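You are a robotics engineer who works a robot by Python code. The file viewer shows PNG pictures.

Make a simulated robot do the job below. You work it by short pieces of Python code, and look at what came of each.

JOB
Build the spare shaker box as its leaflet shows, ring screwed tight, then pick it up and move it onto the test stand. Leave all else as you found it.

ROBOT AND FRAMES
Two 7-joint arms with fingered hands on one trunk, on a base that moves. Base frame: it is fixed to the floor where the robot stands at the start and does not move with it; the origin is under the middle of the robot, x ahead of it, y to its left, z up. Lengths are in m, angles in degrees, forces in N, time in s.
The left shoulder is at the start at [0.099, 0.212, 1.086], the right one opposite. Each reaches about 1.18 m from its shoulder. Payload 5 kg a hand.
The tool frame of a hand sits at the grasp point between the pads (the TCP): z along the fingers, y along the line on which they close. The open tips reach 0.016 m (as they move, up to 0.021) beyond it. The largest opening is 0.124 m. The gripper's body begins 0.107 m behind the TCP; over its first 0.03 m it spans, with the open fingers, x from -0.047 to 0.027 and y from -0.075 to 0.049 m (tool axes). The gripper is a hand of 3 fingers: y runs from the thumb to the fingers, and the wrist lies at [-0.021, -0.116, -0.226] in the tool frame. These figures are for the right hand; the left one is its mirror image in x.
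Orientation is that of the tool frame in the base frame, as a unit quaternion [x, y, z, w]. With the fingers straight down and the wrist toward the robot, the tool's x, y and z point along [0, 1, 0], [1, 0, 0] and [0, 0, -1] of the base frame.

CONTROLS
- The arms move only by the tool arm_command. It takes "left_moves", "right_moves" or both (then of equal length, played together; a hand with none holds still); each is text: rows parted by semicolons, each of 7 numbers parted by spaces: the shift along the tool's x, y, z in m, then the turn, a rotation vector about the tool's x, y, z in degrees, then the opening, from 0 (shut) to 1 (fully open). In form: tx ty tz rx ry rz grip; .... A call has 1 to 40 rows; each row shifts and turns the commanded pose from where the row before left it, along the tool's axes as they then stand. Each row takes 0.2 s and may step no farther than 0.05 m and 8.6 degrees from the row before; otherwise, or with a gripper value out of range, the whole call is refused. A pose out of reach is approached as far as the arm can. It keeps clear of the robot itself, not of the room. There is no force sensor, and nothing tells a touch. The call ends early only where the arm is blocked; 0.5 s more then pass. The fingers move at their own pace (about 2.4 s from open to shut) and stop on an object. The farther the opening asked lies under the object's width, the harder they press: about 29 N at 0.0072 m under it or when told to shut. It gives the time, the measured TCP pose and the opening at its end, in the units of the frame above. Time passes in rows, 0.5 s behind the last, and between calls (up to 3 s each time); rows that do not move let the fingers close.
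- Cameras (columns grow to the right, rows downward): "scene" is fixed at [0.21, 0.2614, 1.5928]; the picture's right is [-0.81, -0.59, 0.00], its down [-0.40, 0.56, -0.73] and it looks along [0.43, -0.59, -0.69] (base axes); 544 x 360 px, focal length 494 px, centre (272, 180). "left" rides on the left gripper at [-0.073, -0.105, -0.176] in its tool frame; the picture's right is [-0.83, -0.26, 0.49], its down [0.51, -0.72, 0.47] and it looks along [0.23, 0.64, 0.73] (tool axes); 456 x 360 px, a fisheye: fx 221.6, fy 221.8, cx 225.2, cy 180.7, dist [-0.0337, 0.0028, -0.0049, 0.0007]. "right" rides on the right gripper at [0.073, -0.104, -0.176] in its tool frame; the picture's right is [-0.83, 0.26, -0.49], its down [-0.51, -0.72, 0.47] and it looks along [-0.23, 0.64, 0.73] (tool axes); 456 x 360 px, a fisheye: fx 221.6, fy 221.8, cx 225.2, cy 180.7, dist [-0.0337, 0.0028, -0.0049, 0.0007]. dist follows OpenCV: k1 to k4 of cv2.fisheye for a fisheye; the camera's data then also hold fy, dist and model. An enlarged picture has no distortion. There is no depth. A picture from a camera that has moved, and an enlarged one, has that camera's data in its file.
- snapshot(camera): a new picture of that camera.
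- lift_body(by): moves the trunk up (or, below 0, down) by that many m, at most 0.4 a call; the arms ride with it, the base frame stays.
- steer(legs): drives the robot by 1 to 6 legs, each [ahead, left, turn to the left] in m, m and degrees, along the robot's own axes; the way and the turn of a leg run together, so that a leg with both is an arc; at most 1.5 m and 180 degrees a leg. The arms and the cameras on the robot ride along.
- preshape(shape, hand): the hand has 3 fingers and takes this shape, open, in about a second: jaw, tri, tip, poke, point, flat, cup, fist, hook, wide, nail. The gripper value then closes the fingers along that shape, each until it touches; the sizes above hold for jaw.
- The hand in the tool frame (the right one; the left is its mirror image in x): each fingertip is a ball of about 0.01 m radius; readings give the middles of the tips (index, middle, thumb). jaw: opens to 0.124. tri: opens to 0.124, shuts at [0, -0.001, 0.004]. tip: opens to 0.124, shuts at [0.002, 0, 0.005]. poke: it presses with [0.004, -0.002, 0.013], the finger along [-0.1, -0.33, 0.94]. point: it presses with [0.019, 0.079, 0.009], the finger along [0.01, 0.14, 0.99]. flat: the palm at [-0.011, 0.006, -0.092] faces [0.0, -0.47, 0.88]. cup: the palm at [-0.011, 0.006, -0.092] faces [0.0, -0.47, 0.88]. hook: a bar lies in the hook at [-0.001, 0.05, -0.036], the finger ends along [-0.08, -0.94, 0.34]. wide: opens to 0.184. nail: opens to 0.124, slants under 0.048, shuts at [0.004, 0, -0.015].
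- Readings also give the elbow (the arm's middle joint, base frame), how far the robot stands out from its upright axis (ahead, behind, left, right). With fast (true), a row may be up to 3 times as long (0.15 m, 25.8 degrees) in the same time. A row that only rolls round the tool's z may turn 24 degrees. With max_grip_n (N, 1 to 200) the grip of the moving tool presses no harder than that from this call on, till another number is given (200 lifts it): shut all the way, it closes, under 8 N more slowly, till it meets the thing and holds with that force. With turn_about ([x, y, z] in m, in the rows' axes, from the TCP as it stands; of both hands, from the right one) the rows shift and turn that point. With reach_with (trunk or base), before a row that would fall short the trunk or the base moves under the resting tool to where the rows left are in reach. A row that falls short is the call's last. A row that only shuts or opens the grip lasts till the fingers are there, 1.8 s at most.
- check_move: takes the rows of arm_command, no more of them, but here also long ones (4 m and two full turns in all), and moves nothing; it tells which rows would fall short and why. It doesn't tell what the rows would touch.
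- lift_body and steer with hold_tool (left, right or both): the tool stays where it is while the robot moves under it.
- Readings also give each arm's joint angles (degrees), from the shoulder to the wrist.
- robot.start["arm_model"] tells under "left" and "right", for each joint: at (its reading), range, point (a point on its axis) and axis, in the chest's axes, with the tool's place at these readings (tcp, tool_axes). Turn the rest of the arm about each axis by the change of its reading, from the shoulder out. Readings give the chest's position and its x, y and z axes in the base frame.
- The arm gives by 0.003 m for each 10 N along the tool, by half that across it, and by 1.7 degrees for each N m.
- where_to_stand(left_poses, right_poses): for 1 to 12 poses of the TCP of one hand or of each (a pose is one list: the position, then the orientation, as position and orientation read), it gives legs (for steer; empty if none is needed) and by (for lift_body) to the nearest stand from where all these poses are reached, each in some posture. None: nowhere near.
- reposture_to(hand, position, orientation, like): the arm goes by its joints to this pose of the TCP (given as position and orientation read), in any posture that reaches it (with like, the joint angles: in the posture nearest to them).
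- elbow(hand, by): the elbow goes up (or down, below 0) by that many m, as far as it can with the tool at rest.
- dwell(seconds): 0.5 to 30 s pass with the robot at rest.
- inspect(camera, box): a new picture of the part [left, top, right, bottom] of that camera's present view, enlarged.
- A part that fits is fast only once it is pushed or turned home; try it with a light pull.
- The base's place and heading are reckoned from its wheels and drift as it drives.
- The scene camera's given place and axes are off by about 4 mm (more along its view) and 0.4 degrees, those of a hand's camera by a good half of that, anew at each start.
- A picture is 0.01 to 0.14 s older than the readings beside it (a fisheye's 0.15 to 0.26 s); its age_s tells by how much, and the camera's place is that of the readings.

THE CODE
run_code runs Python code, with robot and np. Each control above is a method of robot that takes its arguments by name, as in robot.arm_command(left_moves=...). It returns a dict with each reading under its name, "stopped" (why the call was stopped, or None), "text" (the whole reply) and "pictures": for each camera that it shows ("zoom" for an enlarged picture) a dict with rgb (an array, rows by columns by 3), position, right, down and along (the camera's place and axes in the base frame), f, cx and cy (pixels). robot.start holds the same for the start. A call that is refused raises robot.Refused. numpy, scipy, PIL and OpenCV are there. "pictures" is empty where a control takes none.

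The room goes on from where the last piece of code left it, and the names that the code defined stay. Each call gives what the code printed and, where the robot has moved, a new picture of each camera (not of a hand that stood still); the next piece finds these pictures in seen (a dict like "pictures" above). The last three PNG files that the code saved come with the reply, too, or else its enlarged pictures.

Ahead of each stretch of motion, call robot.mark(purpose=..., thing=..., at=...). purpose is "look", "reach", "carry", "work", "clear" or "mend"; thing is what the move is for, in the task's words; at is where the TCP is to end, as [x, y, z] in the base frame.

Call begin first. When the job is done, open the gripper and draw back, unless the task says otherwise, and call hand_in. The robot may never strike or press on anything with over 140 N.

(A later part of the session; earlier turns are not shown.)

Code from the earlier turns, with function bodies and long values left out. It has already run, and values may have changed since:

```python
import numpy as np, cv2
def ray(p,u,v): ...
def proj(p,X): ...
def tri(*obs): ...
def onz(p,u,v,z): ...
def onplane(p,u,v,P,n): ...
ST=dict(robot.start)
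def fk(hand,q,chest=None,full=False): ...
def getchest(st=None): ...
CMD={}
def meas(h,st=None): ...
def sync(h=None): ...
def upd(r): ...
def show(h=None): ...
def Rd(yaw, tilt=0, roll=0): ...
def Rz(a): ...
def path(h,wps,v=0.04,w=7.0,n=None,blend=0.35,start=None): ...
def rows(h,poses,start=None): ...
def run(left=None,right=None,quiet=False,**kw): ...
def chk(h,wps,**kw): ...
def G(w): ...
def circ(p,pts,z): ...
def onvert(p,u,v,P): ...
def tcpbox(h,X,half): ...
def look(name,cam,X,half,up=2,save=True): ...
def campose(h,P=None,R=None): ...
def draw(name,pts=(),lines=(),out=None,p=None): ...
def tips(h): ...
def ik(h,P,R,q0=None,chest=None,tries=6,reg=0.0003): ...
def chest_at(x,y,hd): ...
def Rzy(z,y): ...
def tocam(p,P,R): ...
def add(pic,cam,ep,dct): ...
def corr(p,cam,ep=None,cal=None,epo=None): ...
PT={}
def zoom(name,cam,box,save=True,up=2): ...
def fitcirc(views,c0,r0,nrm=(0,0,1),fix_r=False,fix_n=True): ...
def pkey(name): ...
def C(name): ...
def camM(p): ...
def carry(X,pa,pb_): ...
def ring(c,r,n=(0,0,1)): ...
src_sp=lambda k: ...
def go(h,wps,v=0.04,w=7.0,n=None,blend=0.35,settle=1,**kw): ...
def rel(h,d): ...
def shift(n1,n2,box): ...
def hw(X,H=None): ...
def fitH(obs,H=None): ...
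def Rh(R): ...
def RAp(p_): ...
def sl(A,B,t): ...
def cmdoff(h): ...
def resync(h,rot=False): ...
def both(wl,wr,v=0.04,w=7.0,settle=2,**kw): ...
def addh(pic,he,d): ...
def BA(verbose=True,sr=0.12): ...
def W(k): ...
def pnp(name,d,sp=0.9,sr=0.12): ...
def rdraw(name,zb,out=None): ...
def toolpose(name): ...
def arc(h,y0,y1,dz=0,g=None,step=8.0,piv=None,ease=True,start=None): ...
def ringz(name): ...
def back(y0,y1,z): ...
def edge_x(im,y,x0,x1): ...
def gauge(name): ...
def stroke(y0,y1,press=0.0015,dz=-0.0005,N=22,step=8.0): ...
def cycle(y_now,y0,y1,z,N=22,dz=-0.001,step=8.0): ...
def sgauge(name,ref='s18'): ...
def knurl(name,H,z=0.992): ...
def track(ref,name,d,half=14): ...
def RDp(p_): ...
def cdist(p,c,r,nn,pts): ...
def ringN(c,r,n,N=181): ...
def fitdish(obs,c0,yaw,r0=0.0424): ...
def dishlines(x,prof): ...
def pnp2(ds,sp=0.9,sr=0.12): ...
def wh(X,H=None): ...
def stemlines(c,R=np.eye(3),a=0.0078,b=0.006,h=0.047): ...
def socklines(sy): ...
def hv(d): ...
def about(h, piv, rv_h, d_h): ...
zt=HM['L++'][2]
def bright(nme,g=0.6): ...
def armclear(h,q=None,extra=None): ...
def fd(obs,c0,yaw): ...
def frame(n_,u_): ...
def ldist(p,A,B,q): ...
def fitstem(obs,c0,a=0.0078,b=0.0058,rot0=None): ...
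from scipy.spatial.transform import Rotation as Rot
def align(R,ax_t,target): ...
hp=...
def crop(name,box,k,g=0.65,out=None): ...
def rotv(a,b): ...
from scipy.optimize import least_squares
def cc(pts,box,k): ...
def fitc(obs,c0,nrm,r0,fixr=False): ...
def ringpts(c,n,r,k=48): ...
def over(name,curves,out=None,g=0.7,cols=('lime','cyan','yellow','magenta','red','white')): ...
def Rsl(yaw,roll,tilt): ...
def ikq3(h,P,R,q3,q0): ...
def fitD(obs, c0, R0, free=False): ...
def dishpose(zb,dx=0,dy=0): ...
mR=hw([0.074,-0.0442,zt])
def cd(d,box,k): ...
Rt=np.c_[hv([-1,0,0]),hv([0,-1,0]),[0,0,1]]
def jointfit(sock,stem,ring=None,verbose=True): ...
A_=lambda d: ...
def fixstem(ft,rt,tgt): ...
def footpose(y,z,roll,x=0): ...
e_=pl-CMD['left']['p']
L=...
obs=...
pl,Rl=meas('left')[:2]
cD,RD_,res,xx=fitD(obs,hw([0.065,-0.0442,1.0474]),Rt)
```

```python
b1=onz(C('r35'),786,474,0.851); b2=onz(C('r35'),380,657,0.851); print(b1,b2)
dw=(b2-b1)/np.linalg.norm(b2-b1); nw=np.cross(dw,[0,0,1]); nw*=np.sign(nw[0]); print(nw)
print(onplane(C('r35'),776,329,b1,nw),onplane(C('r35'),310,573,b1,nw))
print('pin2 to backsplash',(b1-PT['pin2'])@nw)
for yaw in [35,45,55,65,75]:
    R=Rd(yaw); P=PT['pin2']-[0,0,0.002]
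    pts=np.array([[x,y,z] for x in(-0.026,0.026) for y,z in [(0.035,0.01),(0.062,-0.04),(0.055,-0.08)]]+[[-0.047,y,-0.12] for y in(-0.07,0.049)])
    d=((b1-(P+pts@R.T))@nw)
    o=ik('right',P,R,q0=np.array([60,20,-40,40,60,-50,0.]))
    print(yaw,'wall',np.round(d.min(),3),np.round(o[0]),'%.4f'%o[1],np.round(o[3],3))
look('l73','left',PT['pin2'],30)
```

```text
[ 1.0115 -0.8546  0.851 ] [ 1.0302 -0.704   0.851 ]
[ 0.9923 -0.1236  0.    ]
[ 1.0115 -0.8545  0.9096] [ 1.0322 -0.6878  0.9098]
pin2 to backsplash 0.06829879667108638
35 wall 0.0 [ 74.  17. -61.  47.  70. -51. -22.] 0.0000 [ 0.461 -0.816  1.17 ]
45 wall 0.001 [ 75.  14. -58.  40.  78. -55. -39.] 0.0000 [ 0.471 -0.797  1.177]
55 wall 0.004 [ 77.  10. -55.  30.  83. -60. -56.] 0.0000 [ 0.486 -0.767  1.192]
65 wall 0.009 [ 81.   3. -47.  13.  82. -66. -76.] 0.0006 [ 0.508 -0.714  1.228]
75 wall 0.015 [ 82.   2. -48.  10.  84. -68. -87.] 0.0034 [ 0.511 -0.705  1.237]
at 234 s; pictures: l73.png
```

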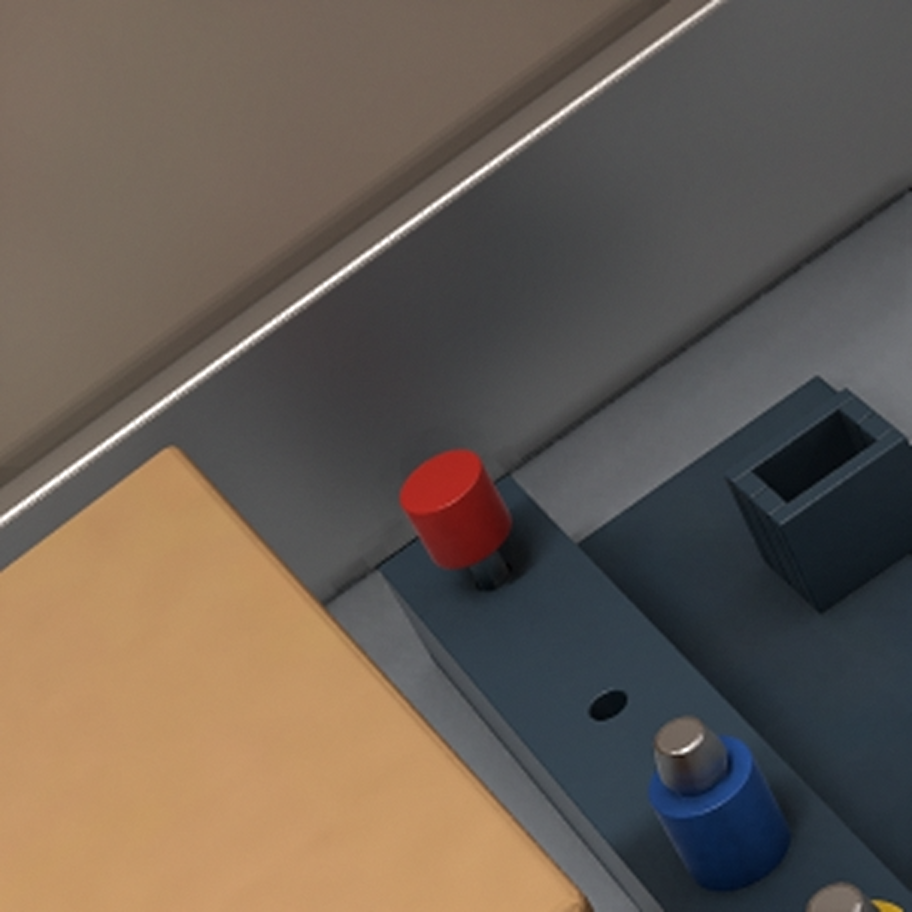

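```python
print(onplane(C('l73'),400,232,b1,nw), (onz(C('l73'),400,197,0.91)-b1)@nw)
Rp2=Rot.from_rotvec(np.radians(3)*np.array([-nw[1],nw[0],0])*(-1)).as_matrix()@Rd(50)
print(np.round(Rp2,3))
Pg2=PT['pin2']-[0,0,0.002]
Rr0=CMD['right']['R'].copy()
wps=[(np.array([0.635,-0.60,1.0]),sl(Rr0,Rp2,0.2),None),(np.array([0.78,-0.70,1.02]),sl(Rr0,Rp2,0.9),None)]
print(chk('right',wps+[(Pg2+[-0.01,-0.01,0.05],Rp2,None),(Pg2,Rp2,None)],v=0.04,w=7.5)['text'][:300])
```

```text
[ 1.0364 -0.6545  0.9071] 0.005899994482026135
[[-0.765  0.642  0.052]
 [ 0.643  0.766 -0.006]
 [-0.044  0.028 -0.999]]
every row is in reach
right fingertips at the last pose, as now bent (base frame): [[0.97, -0.617, 0.895], [0.985, -0.634, 0.898], [0.97, -0.631, 0.898]]
every row is in reach
right fingertips at the last pose, as now bent (base frame): [[0.97, -0.617, 0.895], [0.985, -0.634, 0.898], [0.97, -0.631, 0.898]]
at 234 s; pictures: scene
```

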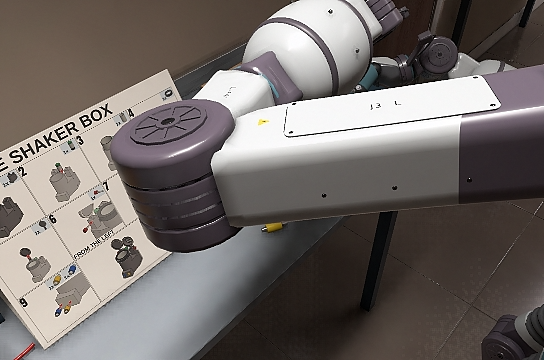

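```python
robot.mark(purpose='reach',thing='second red pin',at=Pg2.tolist())
r=both([(CMD['left']['p']+[0,0,0.0015],None,None)],wps,v=0.04,w=7.5,settle=0)
r=robot.preshape(shape='tri',hand='right'); upd(r); CMD['right']['g']=1.0
print(r['text'][:80], ST['right_finger_gap'])
Ph2=Pg2+[-0.004,-0.003,0.04]
r=go('right',[(np.array([0.87,-0.68,1.0]),Rp2,G(0.04)),(np.array([0.935,-0.65,0.975]),Rp2,G(0.028)),(Ph2,Rp2,G(0.028))],v=0.018,w=7.5,settle=3,max_grip_n=12)
print(ST['right_fingertips'])
look('l74','left',PT['pin2']+[0,0,0.025],36); look('r54','right',PT['pin2']+[0,0,0.015],55)
```

```text
left p [ 0.6515 -0.4731  1.0404] err mm [-0.3927  0.8318  2.3024] rot err [ 0.37 -0.18 -0.3 ] gap 0.0048 q [85.5, 44.0, -89.3, 127.4, 32.9, -79.7, 83.0] elbow [0.4843, 0.0256, 1.2711]
right p [ 0.7787 -0.7008  1.0204] err mm [-1.3 -0.8  0.4] rot err [ 0.27 -0.22 -0.23] gap 0.0 q [51.3, 33.1, -27.7, 92.1, 66.9, -76.6, -21.1] elbow [0.3125, -0.9424, 1.0714]
time_s: 237.3
left_position: [0.6516, -0.4731, 1.0404]
left_orientation: [0.776, 0.1185
right p [ 0.9663 -0.629   0.9393] err mm [-0.8852 -0.7611  1.9545] rot err [ 0.07 -0.21 -0.13] gap 0.0281 q [69.0, 12.1, -36.1, 47.3, 60.7, -65.3, -44.6] elbow [0.4579, -0.7896, 1.1427]
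[[0.0123, 0.0244, 0.0052], [-0.0114, 0.0233, 0.004], [-0.0004, -0.0247, 0.0042]]
at 241 s; pictures: scene, right, l74.png, r54.png
```

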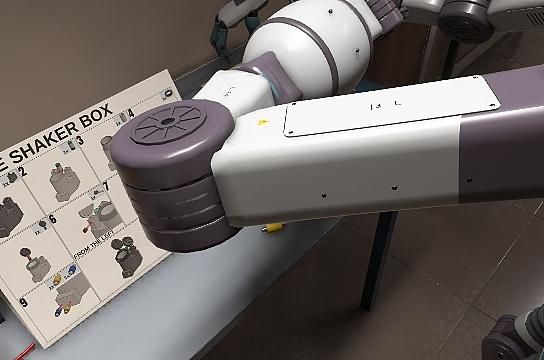

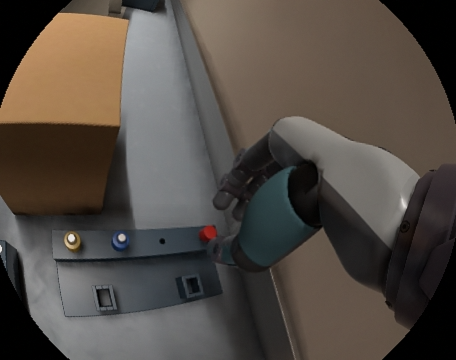

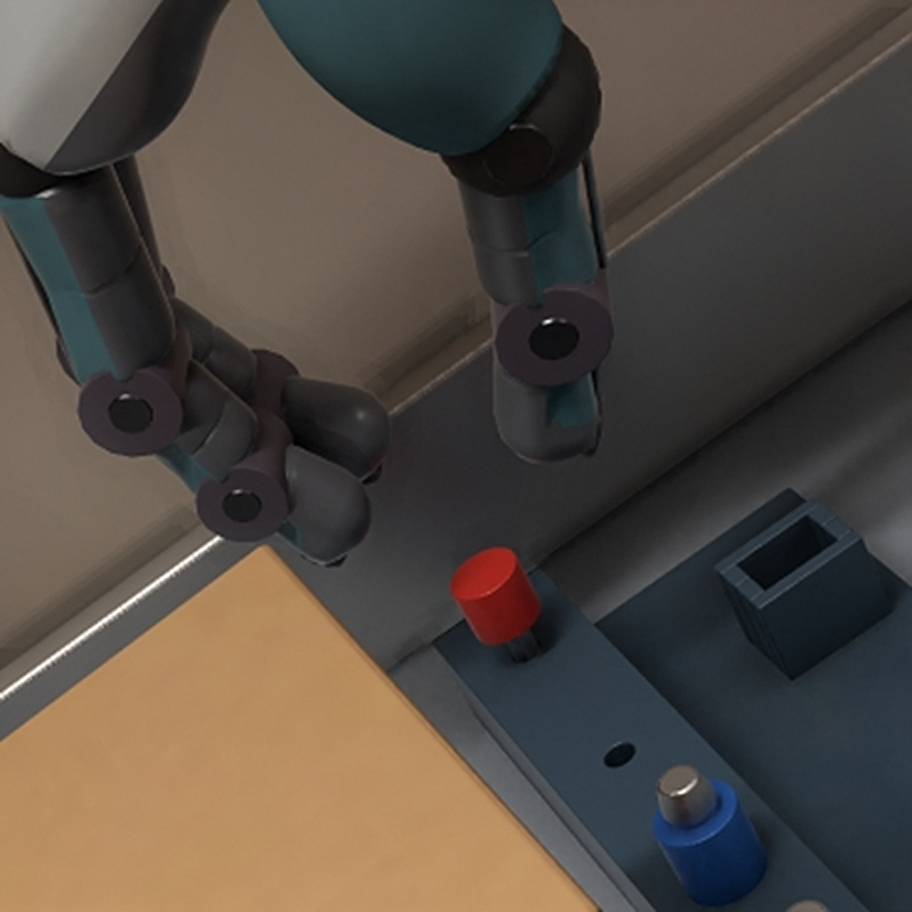

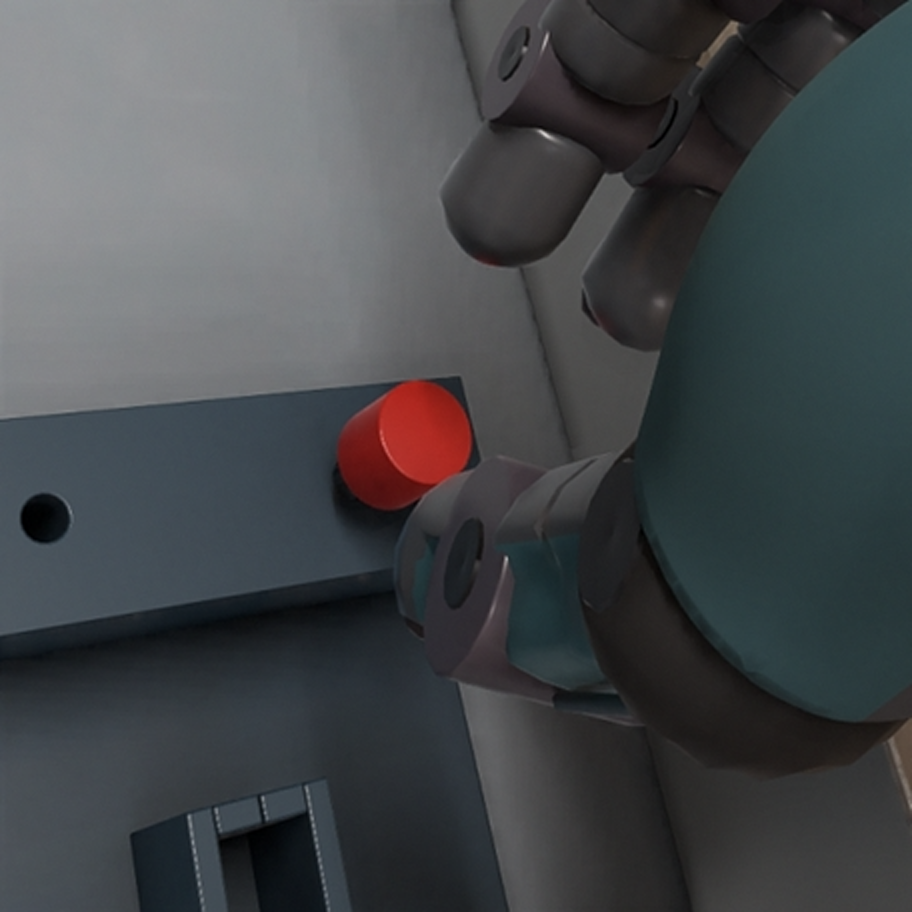

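```python
a=tri((C('r54'),425,433),(C('l74'),483,574)); print(a, onz(C('r54'),425,433,0.8993), onz(C('l74'),483,574,0.8993), PT['pin2'])
for i,x in enumerate(tips('right')): print(i,np.round(x,4),proj(C('l74'),x),proj(C('r54'),x))
e1=fitc({'r54':[(417,380),(455,397),(472,440),(463,472),(385,445),(380,415),(395,388),(410,478)]},np.array([0.9712,-0.6252,0.8993]),[0,0,1],0.0077,fixr=True); print(e1)
```

```text
(array([ 0.9711, -0.6265,  0.8998]), array([0.0004, 0.0004])) [ 0.9718 -0.6261  0.8993] [ 0.9714 -0.627   0.8993] [ 0.9712 -0.6252  0.8993]
0 [ 0.9729 -0.6024  0.9343] [320.0255 522.6636] [499.9918 192.7692]
1 [ 0.9902 -0.6186  0.9366] [340.1988 441.0868] [641.1283 275.3165]
2 [ 0.9509 -0.6482  0.9343] [540.6837 415.4505] [481.4377 552.3932]
(array([ 0.9673, -0.6273,  0.9066]), np.float64(0.0077), array([ 0.03, -0.04, -0.15,  0.16, -0.23,  0.08,  0.07,  0.06,  0.  ]))
at 241 s; pictures: none, as the robot has not moved
```

```python
top2=np.array([0.9715,-0.6263,0.8995])
Pg2=top2-Rp2@[0,0.001,0.0008]-np.array([-0.0006,-0.0005,0.0012])
r=go('right',[(Pg2+[0,0,0.018],None,None),(Pg2,None,None)],v=0.01,settle=1)
r=run(right=[(Pg2,Rp2,0.0),(Pg2,Rp2,0.0)],max_grip_n=14)
print(ST['right_fingertips'])
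look('l75','left',PT['pin2']+[0,0,0.005],24); look('r55','right',PT['pin2'],40)
```

```text
right p [ 0.9739 -0.627   0.9015] err mm [ 2.4836 -0.439   2.4295] rot err [ 0.03 -0.31 -0.13] gap 0.0281 q [68.9, 9.9, -35.7, 41.2, 61.1, -62.0, -48.9] elbow [0.4637, -0.7679, 1.1405]
right p [ 0.9718 -0.6274  0.9013] err mm [ 0.3836 -0.839   2.2295] rot err [ 0.14 -0.35 -0.13] gap 0.0033 q [68.8, 10.0, -35.7, 41.3, 61.1, -62.0, -48.8] elbow [0.4578, -0.7704, 1.1402]
[[0.0122, 0.0128, 0.0052], [-0.012, 0.0106, 0.0037], [0.0004, -0.0131, 0.0041]]
at 244 s; pictures: scene, right, l75.png, r55.png
```

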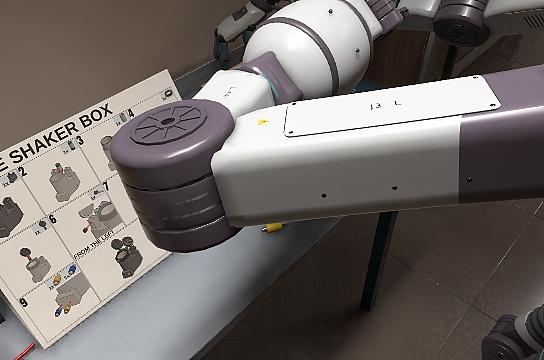

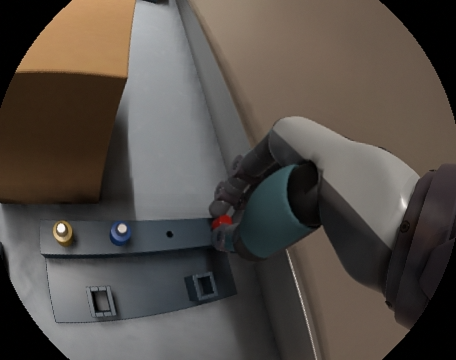

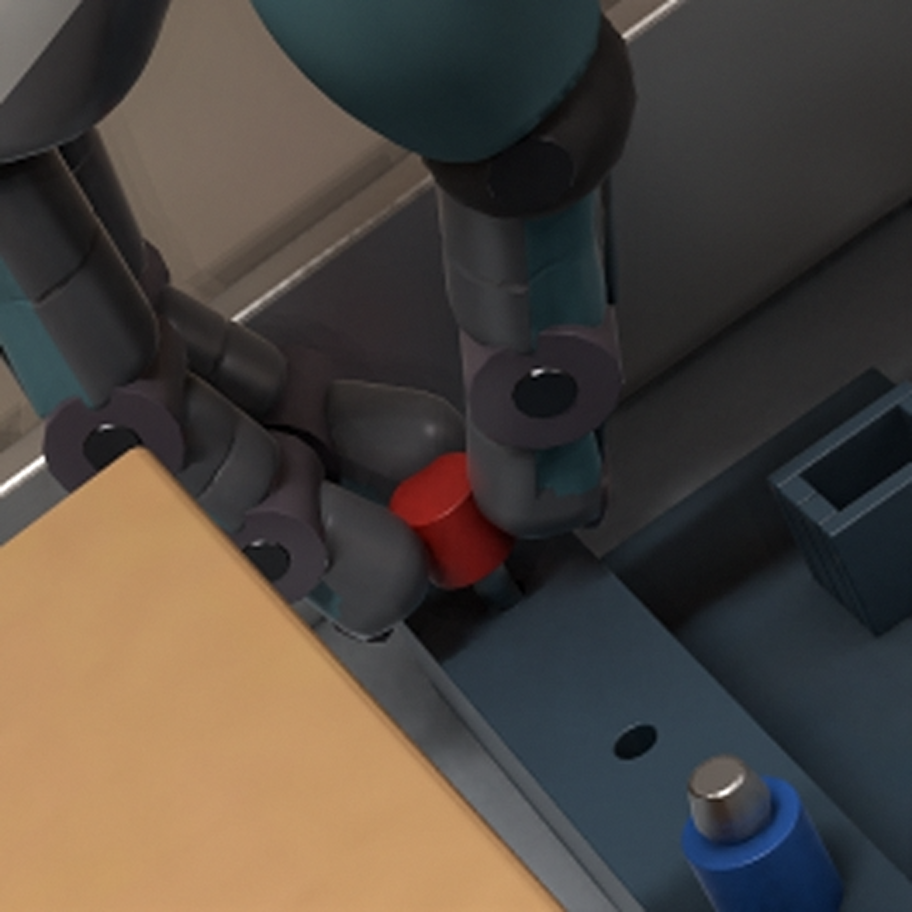

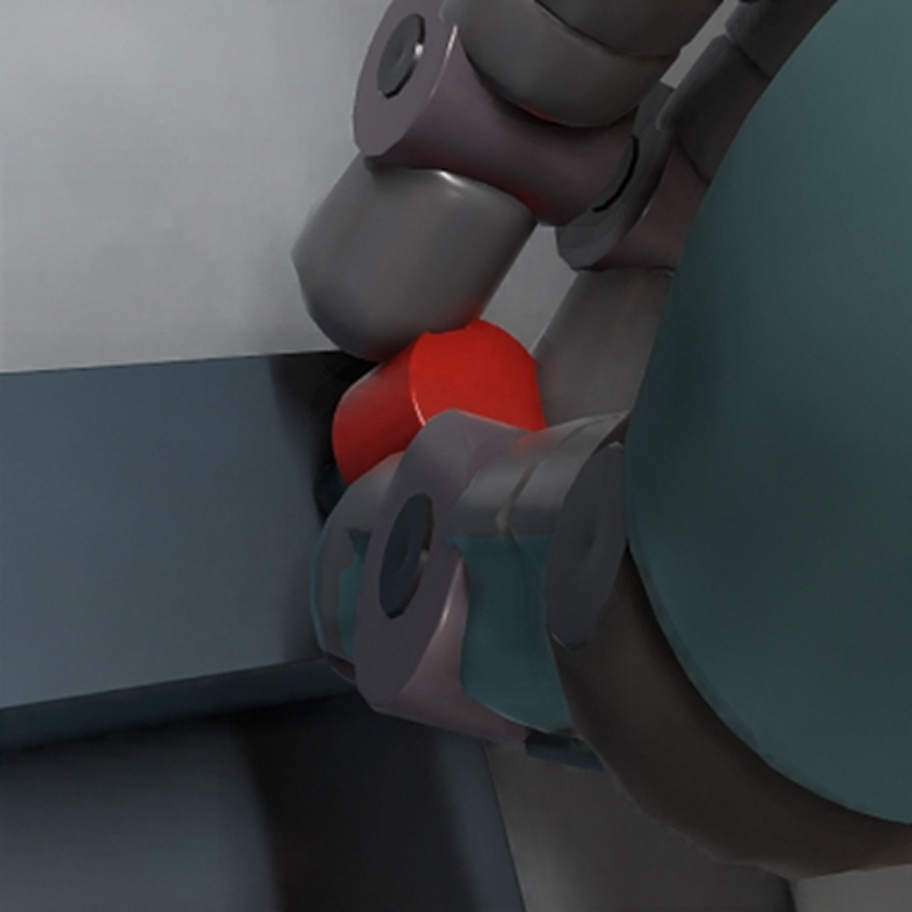

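```python
robot.mark(purpose='carry',thing='second red pin',at=hw([0.074,-0.11,0.9757]).tolist())
P0=CMD['right']['p'].copy()
r=go('right',[(P0+[0,0,0.008],None,None),(P0+[0,0,0.035],None,None),(P0+[-0.01,-0.012,0.06],None,None)],v=0.009,settle=3)
print(ST['right_fingertips'])
X=CMD['right']['p']+[0,0,-0.02]
look('l76','left',X,24); look('r56','right',X,40)
```

```text
right p [ 0.9606 -0.6381  0.96  ] err mm [-0.8164  0.461   0.9295] rot err [ 0.14 -0.35 -0.13] gap 0.0035 q [68.7, 13.6, -35.2, 50.8, 60.3, -67.7, -43.0] elbow [0.4532, -0.8012, 1.1415]
[[0.0125, 0.0136, 0.0057], [-0.0125, 0.0084, 0.0051], [0.0006, -0.0121, 0.003]]
at 247 s; pictures: scene, right, l76.png, r56.png
```

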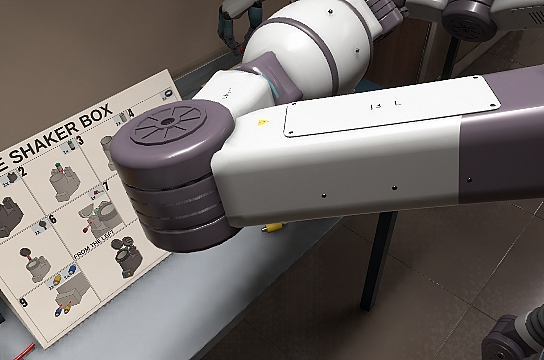

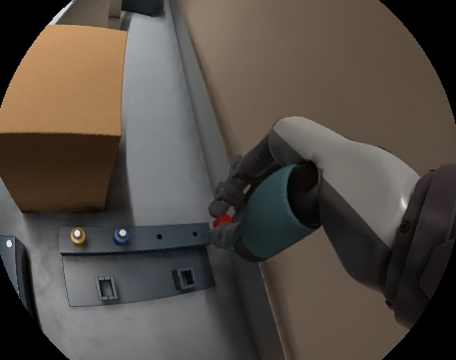

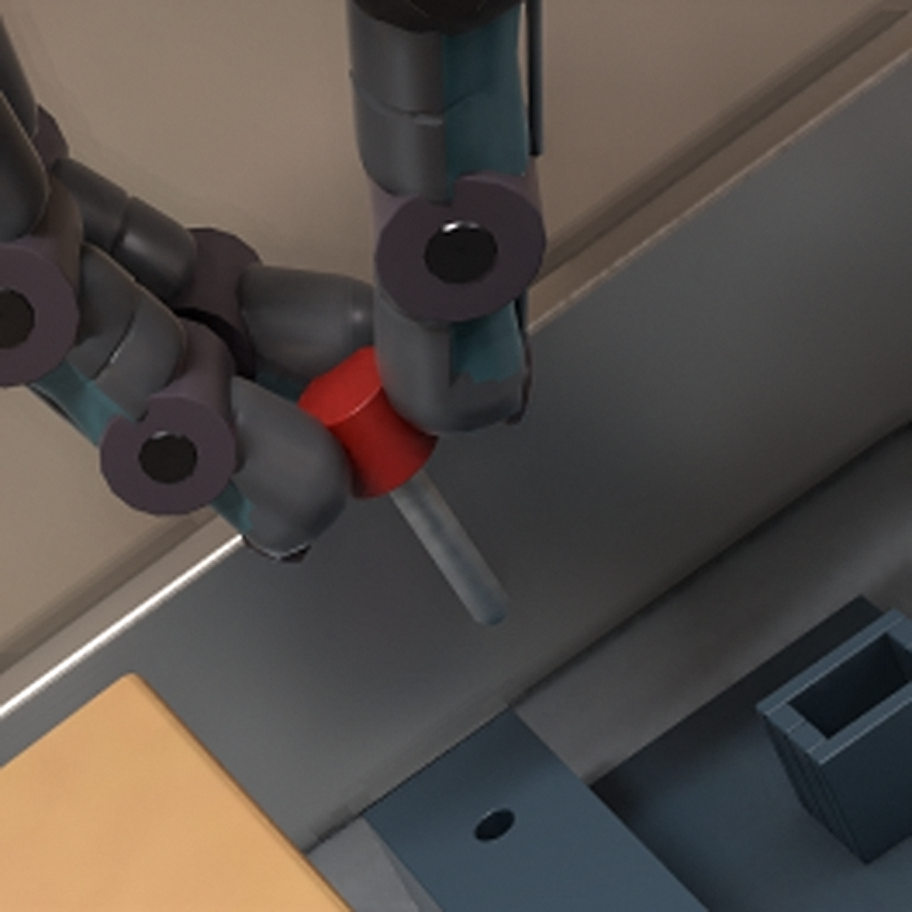

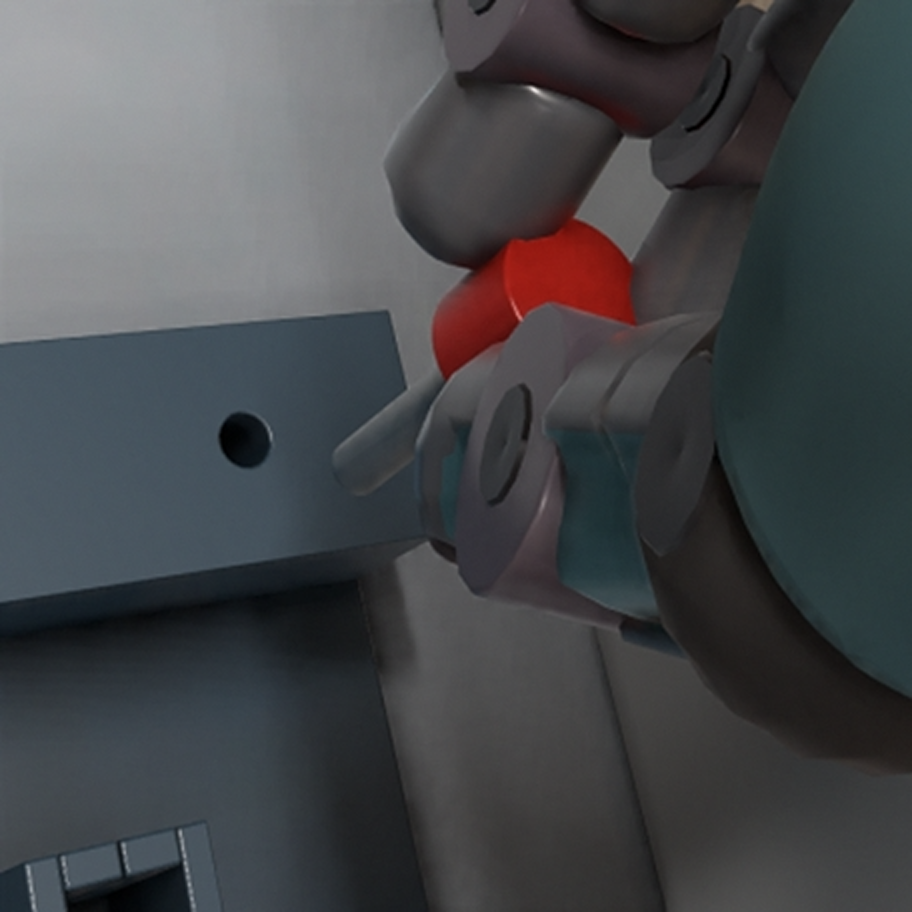

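```python
pr,Rr_=meas('right')[:2]
a=tri((C('r56'),569.5,293),(C('l76'),346,386)); b=tri((C('r56'),355,469),(C('l76'),490,612)); print(a,b)
at2=Rr_.T@(a[0]-pr); bt2=Rr_.T@(b[0]-pr); print(at2,bt2,np.linalg.norm(bt2-at2)); ax2=(bt2-at2)/np.linalg.norm(bt2-at2); print(np.degrees(ax2[:2]))
hR=W('holeR')
for roll in [0,20,40,60]:
    Ri=align(Rzy(hv([0,1,0]),hv([np.cos(np.radians(roll)),0,-np.sin(np.radians(roll))])),ax2,hv([0,1,0]))
    Pp=hR+hv([0,-0.008,0])-Ri@bt2
    o=ik('right',Pp,Ri,q0=np.array([15,30,-10,110,70,-55,40.]))
    cam=Pp+Ri@[0.073,-0.104,-0.176]; wr=Pp+Ri@[-0.021,-0.116,-0.226]
    print(roll,np.round(o[0]),'%.4f'%o[1],np.round(o[3],3),'cam',np.round(wh(cam),3),'wrist',np.round(wr,3),'low',np.round((Pp+(hp*[-1,1,1])@Ri.T)[:,2].min(),3))
```

```text
(array([ 0.9574, -0.6351,  0.9619]), array([0.0001, 0.0001])) (array([ 0.9584, -0.6384,  0.9165]), array([0.0002, 0.0002]))
[ 0.0042  0.0003 -0.002 ] [ 0.0035 -0.0031  0.0433] 0.04544912910939401
[-0.8803 -4.2866]
0 [ 40.  51. -67. 106.  55.  16.  84.] 0.0000 [ 0.183 -1.033  1.089] cam [-0.043 -0.28   1.042] wrist [ 0.488 -0.746  0.947] low 0.928
20 [ 15.  35. -26. 111.  78. -27.  61.] 0.0000 [ 0.085 -0.93   0.967] cam [-0.013 -0.28   1.078] wrist [ 0.487 -0.746  0.994] low 0.915
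40 [ 17.  34. -24. 114.  68. -45.  87.] 0.0000 [ 0.103 -0.927  0.967] cam [ 0.027 -0.28   1.102] wrist [ 0.501 -0.747  1.039] low 0.907
60 [ 25.  38. -29. 113.  71. -56. 107.] 0.0000 [ 0.147 -0.958  0.998] cam [ 0.073 -0.28   1.11 ] wrist [ 0.53  -0.749  1.076] low 0.908
at 247 s; pictures: none, as the robot has not moved
```

```python
roll=35
Ri=align(Rzy(hv([0,1,0]),hv([np.cos(np.radians(roll)),0,-np.sin(np.radians(roll))])),ax2,hv([0,1,0]))
bt2e=bt2-[0.001,0,0]
Pp=hR+hv([0,-0.008,0])-Ri@bt2e
wps=[(np.array([0.87,-0.675,1.01]),sl(Rp2,Ri,0.15),None),(np.array([0.72,-0.66,1.02]),sl(Rp2,Ri,0.62),None),(Pp+hv([0.005,-0.04,0.008]),Ri,None),(Pp+hv([0,-0.012,0]),Ri,None),(Pp,Ri,None)]
ps=path('right',wps,v=0.035,w=7.5)
def dbox(X):
    A0=np.array([0.743,-0.562]); ex=np.array([0.997,-0.075]); ey=np.array([0.075,0.997]); d=X[:,:2]-A0
    a=d@ex;b=d@ey
    return np.sqrt(np.maximum(0,np.maximum(-a,a-0.12))**2+np.maximum(0,np.maximum(-b,b-0.18))**2+np.maximum(0,X[:,2]-1.005)**2).min()
for i,(P_,R_,g) in enumerate(ps):
    X=np.r_[P_+(hp*[-1,1,1])@R_.T,[P_+R_@bt2]]
    print(i,np.round(P_,3),'box %.3f low %.3f'%(dbox(X),X[:,2].min()),end=' | ')
t_=chk('right',wps,v=0.035,w=7.5)['text']
```

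```text
0 [ 0.949 -0.644  0.966] box 0.087 low 0.923 | 1 [ 0.924 -0.653  0.98 ] box 0.071 low 0.937 | 2 [ 0.896 -0.665  0.996] box 0.061 low 0.953 | 3 [ 0.87  -0.672  1.007] box 0.060 low 0.965 | 4 [ 0.849 -0.673  1.011] box 0.061 low 0.972 | 5 [ 0.829 -0.671  1.013] box 0.061 low 0.975 | 6 [ 0.81  -0.669  1.014] box 0.062 low 0.979 | 7 [ 0.791 -0.667  1.015] box 0.063 low 0.979 | 8 [ 0.771 -0.665  1.017] box 0.065 low 0.977 | 9 [ 0.752 -0.663  1.018] box 0.066 low 0.976 | 10 [ 0.734 -0.658  1.017] box 0.064 low 0.973 | 11 [ 0.717 -0.651  1.015] box 0.062 low 0.969 | 12 [ 0.702 -0.642  1.011] box 0.057 low 0.963 | 13 [ 0.688 -0.63   1.005] box 0.051 low 0.957 | 14 [ 0.675 -0.617  0.999] box 0.049 low 0.950 | 15 [ 0.661 -0.604  0.993] box 0.052 low 0.942 | 16 [ 0.648 -0.591  0.987] box 0.059 low 0.929 | 17 [ 0.636 -0.575  0.98 ] box 0.068 low 0.916 | 18 [ 0.633 -0.551  0.973] box 0.072 low 0.909 | 19 [ 0.633 -0.539  0.973] box 0.065 low 0.909 | every row is in reach
right fingertips at the last pose, as now bent (base frame): [[0.653, -0.537, 0.976], [0.634, -0.536, 0.957], [0.624, -0.535, 0.98]]
at 247 s; pictures: scene
```

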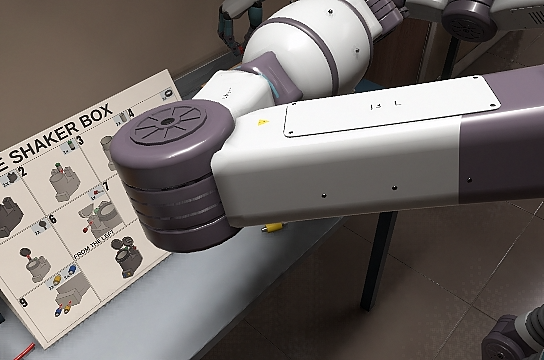

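```python
r=go('right',wps,v=0.035,w=7.5,settle=3)
print(ST['right_fingertips'])
look('l77','left',hR+hv([0,-0.012,0]),26,save=False); look('r57','right',hR+hv([0,-0.012,0]),30,save=False)
crop('l77',(0,0,912,912),1,0.55); crop('r57',(0,0,912,912),1,0.5)
```

```text
right p [ 0.633  -0.5384  0.9727] err mm [-0.3056  0.6644 -0.4772] rot err [-0.27 -0.42  0.07] gap 0.003 q [10.4, 13.9, -6.1, 113.7, 62.9, -60.9, 69.5] elbow [0.0758, -0.7779, 0.8981]
[[0.0124, 0.0136, 0.0048], [-0.0122, 0.0085, 0.0053], [0.0006, -0.0121, 0.003]]
at 252 s; pictures: scene, right, c_l77.png, c_r57.png
```

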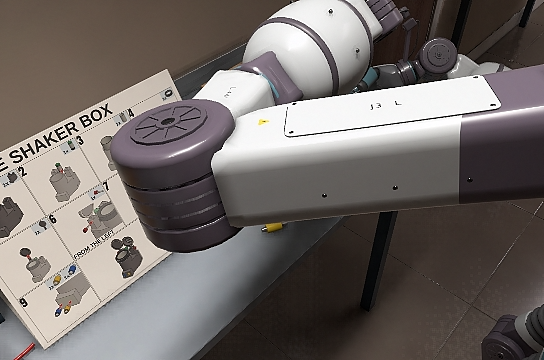

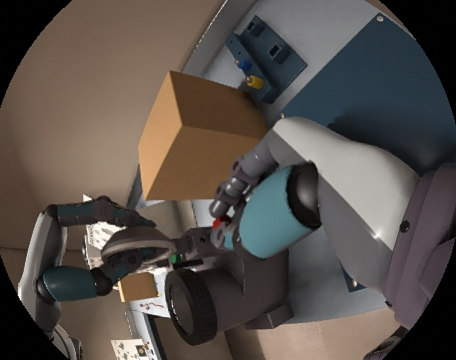

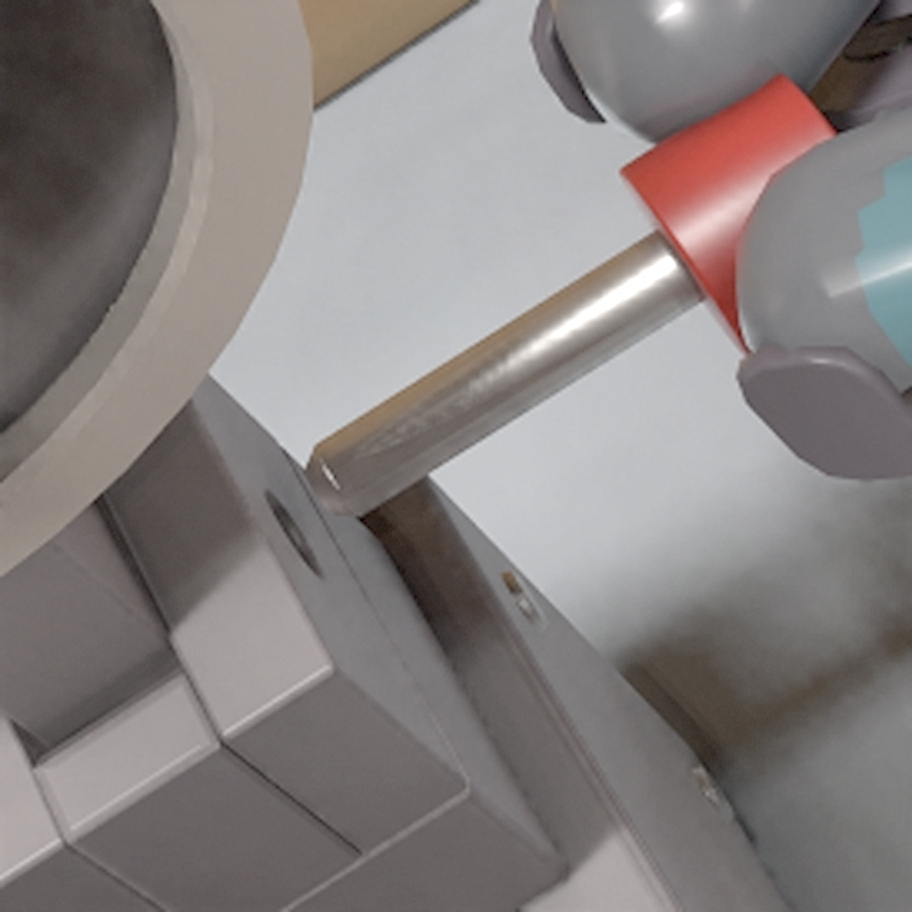

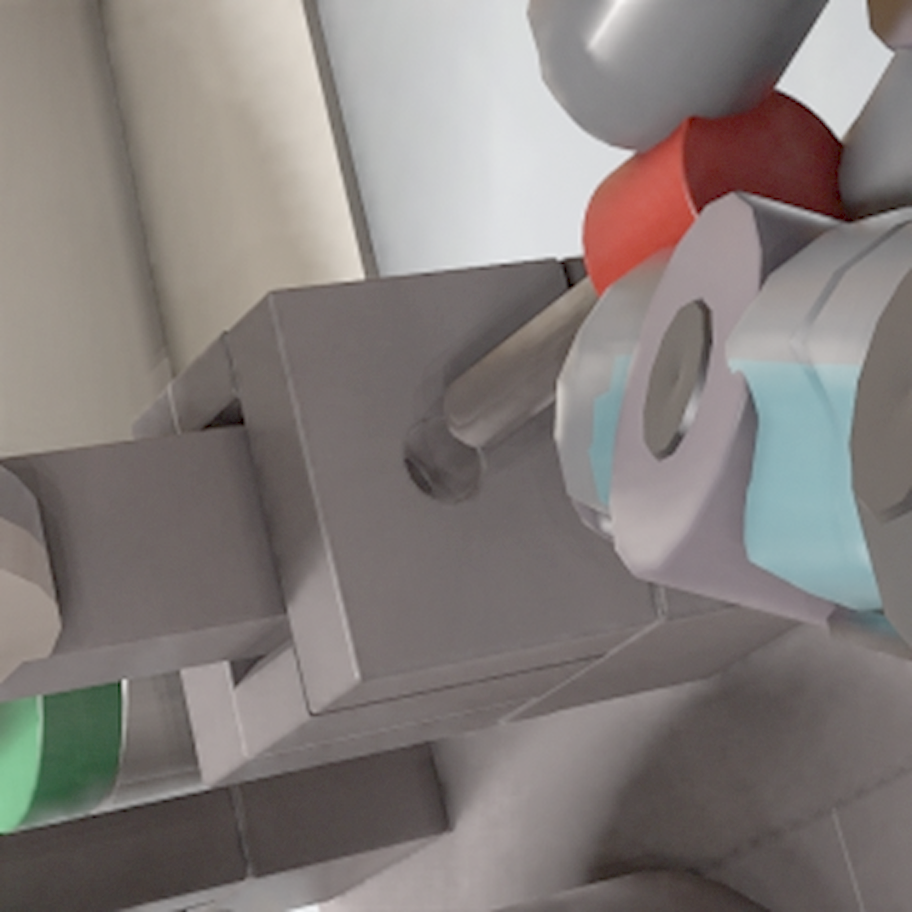

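```python
def ray(c,uv):
    d=c['along']+c['right']*(uv[0]-c['cx'])/c['f']+c['down']*(uv[1]-c['cy'])/c['f']; return d/np.linalg.norm(d)
def camx(c0,v):
    c=dict(c0); Rr=Rot.from_rotvec(np.radians(v[3:])).as_matrix(); c['position']=c['position']+v[:3]/1000
    for k in('right','down','along'): c[k]=Rr@c[k]
    return c
def pinfit(S,org,sock,pin,ax0,x0=(0,0,0),rad=2.9):
    # S: model points in mm about org (housing axes); pin: per picture {'sil':[uv], ('c',s):uv, ('ring',s,r):[uv]}; s = mm back from the tip
    names=list(sock); cams0={n:C(n) for n in names}; ax0=np.array(ax0,float)
    e1=np.cross(ax0,[0,0,1.]); e1/=np.linalg.norm(e1); e2=np.array([0,0,1.])
    toW=lambda v: hw(np.array(org)+np.array(v)/1000)
    def f(x):
        o=x[:3]; a=ax0+e1*np.radians(x[3])+e2*np.radians(x[4]); a/=np.linalg.norm(a); r_=rad+x[5]; out=[x[5]*0.5]
        O=toW(o); Aw=hv(a)
        for i,n in enumerate(names):
            v=x[6+6*i:12+6*i]; c=camx(cams0[n],v); out+=list(v[:3]/3*0.1)+list(v[3:]/1.0*0.1)
            sc=np.linalg.norm(c['position']-O)/c['f']*1000
            for k,uv in sock[n].items(): out+=list((proj(c,toW(S[k]))-np.array(uv))*sc)
            for k,uv in pin[n].items():
                if k=='sil' or k[0]=='sil':
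                    for p_ in uv:
                        m=np.cross(ray(c,p_),Aw); m/=np.linalg.norm(m); out.append(abs((c['position']-O)@m)*1000-(r_ if k=='sil' else k[1]))
                elif k[0]=='c': out+=list((proj(c,O-Aw*k[1]/1000)-np.array(uv))*sc*0.6)
                elif k[0]=='ring':
                    cc_=O-Aw*k[1]/1000
                    for p_ in uv:
                        d=ray(c,p_); t=((cc_-c['position'])@Aw)/(d@Aw); out.append((np.linalg.norm(c['position']+d*t-cc_)*1000-k[2])*0.7)
        return np.array(out)
    s=least_squares(f,np.r_[x0,np.zeros(3+6*len(names))]); x=s.x
    a=ax0+e1*np.radians(x[3])+e2*np.radians(x[4]); a/=np.linalg.norm(a)
    cov=np.linalg.inv(s.jac.T@s.jac)*0.015
    print('tip',np.round(x[:3],2),'axis',np.round(a,3),'r',round(rad+x[5],2),'rms',np.round(np.sqrt(np.mean(s.fun**2)),3),'max',np.round(abs(s.fun).max(),2),'sd',np.round(np.sqrt(np.diag(cov))[:5],2))
    return x[:3],a
hx,hy,sy,zm,zh,mx=15.68,15.54,6.34,-27.96,-11.68,9.97
SR={k:np.array(v)-[0,-hy,zh] for k,v in {'R+-':(hx,-hy,0),'R--':(-hx,-hy,0),'R-+':(-hx,hy,0),'R++':(hx,hy,0),'Rs1':(-hx,-sy,0),'Rs2':(-hx,sy,0),'Rs3':(hx,-sy,0),'Rm--':(-hx,-hy,zm),'Rm+-':(hx,-hy,zm),'Rm-+':(-hx,hy,zm),'holeR':(0,-hy,zh),'Rb-+':(-hx,hy,-51),'Rb--':(-hx,-hy,-51),'mfl':(-mx,sy,0),'mfr':(-mx,-sy,0)}.items()}
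orgR=[0.074,-0.0442-hy/1000,zt+zh/1000]
sock={'l77':{'R--':(331,668),'Rs1':(221,742),'Rs2':(65,842),'Rm--':(469,790),'Rb--':(566,876),'holeR':(295,532),'mfl':(35,768)},
 'r57':{'R+-':(271,293),'R--':(360,680),'Rs1':(311,714),'R-+':(206,785),'Rm--':(664,618),'Rm-+':(500,724),'Rs3':(228,331),'holeR':(444,459),'Rm+-':(560,258)}}
pin={'l77':{'sil':[(325,438),(490,333),(658,230),(362,514),(530,408),(705,298)],('c',0):(326,488)},
 'r57':{'sil':[(452,383),(520,330),(590,277),(490,447),(555,402)],('ring',1.2,2.9):[(443,405),(450,430),(478,449)]}}
tp,a=pinfit(SR,orgR,sock,pin,[0,1,0],x0=(1,-5,0))
```

```text
tip [ 2.04 -3.9  -0.99] axis [0.015 1.    0.003] r 2.92 rms 0.109 max 0.41 sd [0.25 0.24 0.48 4.22 8.47]
at 252 s; pictures: none, as the robot has not moved
```

```python
pin['l77'][('sil',7.75)]=[(625,169),(700,123),(778,74)]
pin['l77'][('c',29.6)]=(686,261)
pin['r57'][('ring',43.2,7.75)]=[(683,150),(697,213),(690,120),(777,91),(843,150)]
pin['r57'][('ring',29.6,7.75)]=[(584,230),(597,192),(597,293)]
tp,a=pinfit(SR,orgR,sock,pin,[0,1,0],x0=(1,-5,0))
```

```text
tip [ 1.66 -4.72 -0.32] axis [-0.032  0.995  0.098] r 2.91 rms 0.137 max 0.41 sd [0.1  0.18 0.17 0.24 0.29]
at 252 s; pictures: none, as the robot has not moved
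```

```python
pin['l77'][('c',99)]=(0,0); del pin['l77'][('c',99)]
for Ls in [29,30,31,32]:
    pn={'l77':{'sil':pin['l77']['sil'],('c',0):(326,488),('sil',7.75):pin['l77'][('sil',7.75)],('c',Ls):(686,261),('ring',Ls+13.8,7.75):[(780,73),(810,103),(838,133)]},
        'r57':{'sil':pin['r57']['sil'],('ring',1.2,2.9):pin['r57'][('ring',1.2,2.9)],('ring',Ls+13.8,7.75):pin['r57'][('ring',43.2,7.75)],('ring',Ls,7.75):pin['r57'][('ring',29.6,7.75)]}}
    del pn['l77'][('ring',Ls+13.8,7.75)]
    print(Ls,end=' '); pinfit(SR,orgR,sock,pn,[0,1,0],x0=(1,-5,0))
pr,Rr_=meas('right')[:2]; print('expected axis',np.round(np.array([hv([1,0,0]),hv([0,1,0]),[0,0,1]])@Rr_@ax2,3))
```

```text
29 tip [ 1.57 -5.   -0.18] axis [-0.035  0.994  0.105] r 2.91 rms 0.163 max 0.56 sd [0.1  0.18 0.17 0.24 0.29]
30 tip [ 1.75 -4.5  -0.47] axis [-0.026  0.996  0.088] r 2.92 rms 0.124 max 0.39 sd [0.1  0.18 0.17 0.24 0.29]
31 tip [ 1.93 -4.02 -0.76] axis [-0.017  0.997  0.071] r 2.93 rms 0.104 max 0.4 sd [0.1  0.18 0.17 0.23 0.28]
32 tip [ 2.11 -3.55 -1.04] axis [-0.008  0.998  0.054] r 2.94 rms 0.11 max 0.42 sd [0.1  0.18 0.17 0.23 0.28]
expected axis [-0.001  1.    -0.004]
at 252 s; pictures: none, as the robot has not moved
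```

```python
def camray(n,uv):
    c=C(n); return np.array([(uv[0]-c['cx'])/c['f'],(uv[1]-c['cy'])/c['f'],1]),c
def toolray(n,uv,R):
    c=C(n); return R.T@ray(c,uv)
R56=Rp2@Rot.from_rotvec(np.radians([0,0,0])).as_matrix()
import itertools
def inhand(n):
    c=C(n); M=np.c_[c['right'],c['down'],c['along']]; return M
# angles between features within each picture
def ang(n,p,q): return np.degrees(np.arccos(ray(C(n),p)@ray(C(n),q)))
for n,hd,tpx,ref1,ref2 in [('r56',(569.5,293),(333,462),(505,443),(386,168)),('r57',(763,182),(443,405),(678,378),(528,15))]:
    print(n,[round(ang(n,a_,b_),2) for a_,b_ in [(hd,tpx),(hd,ref1),(tpx,ref1),(hd,ref2),(tpx,ref2)]])
# direction in l76 alone: plane through the camera and the shaft
for n,p,q,R_ in [('l76',(408,487),(490,612),None)]:
    m=np.cross(ray(C(n),p),ray(C(n),q)); m/=np.linalg.norm(m); print('plane normal in tool',np.round(Rp2.T@m,3),'ax2.m',np.degrees((Rp2@ax2)@m))
Hm=np.c_[hv([1,0,0]),hv([0,1,0]),[0,0,1]]
axn=Rr_.T@Hm@np.array([-0.017,0.997,0.071]); print(np.degrees(axn[:2]),np.degrees(ax2[:2]), np.degrees((Rp2@axn)@m))
```

```text
r56 [np.float64(6.99), np.float64(3.91), np.float64(4.17), np.float64(5.47), np.float64(7.16)]
r57 [np.float64(7.13), np.float64(3.89), np.float64(4.33), np.float64(5.4), np.float64(7.26)]
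plane normal in tool [0.463 0.883 0.082] ax2.m 0.4675169953733721
[ 2.1563 -7.4504] [-0.8803 -4.2866] -0.9509500427231353
at 252 s; pictures: none, as the robot has not moved
```

```python
def fixpin(h,org,tp,a,ax0,tgt):
    dR=rotv(hv(a),hv(ax0)); b=hw(np.array(org)+np.array(tp)/1000); tg=hw(np.array(org)+np.array(tgt)/1000)
    return tg+dR@(CMD[h]['p']-b),dR@CMD[h]['R']
Pn,Rn=fixpin('right',orgR,[2.0,-3.8,-0.9],[-0.012,0.998,0.058],[0,1,0],[0,-1.8,0])
r=go('right',[(Pn,Rn,None)],v=0.002,w=2,settle=3)
look('l78','left',hR+hv([0,-0.012,0]),26,save=False); look('r58','right',hR+hv([0,-0.012,0]),30,save=False)
crop('l78',(0,0,912,912),1,0.55); crop('r58',(0,0,912,912),1,0.5)
```

```text
right p [ 0.6315 -0.5369  0.9766] err mm [ 0.6229 -0.0373 -0.2337] rot err [ 0.14 -0.31  0.05] gap 0.003 q [10.7, 14.3, -6.9, 115.6, 58.8, -62.1, 72.3] elbow [0.0743, -0.7802, 0.8999]
at 253 s; pictures: scene, right, c_l78.png, c_r58.png
```

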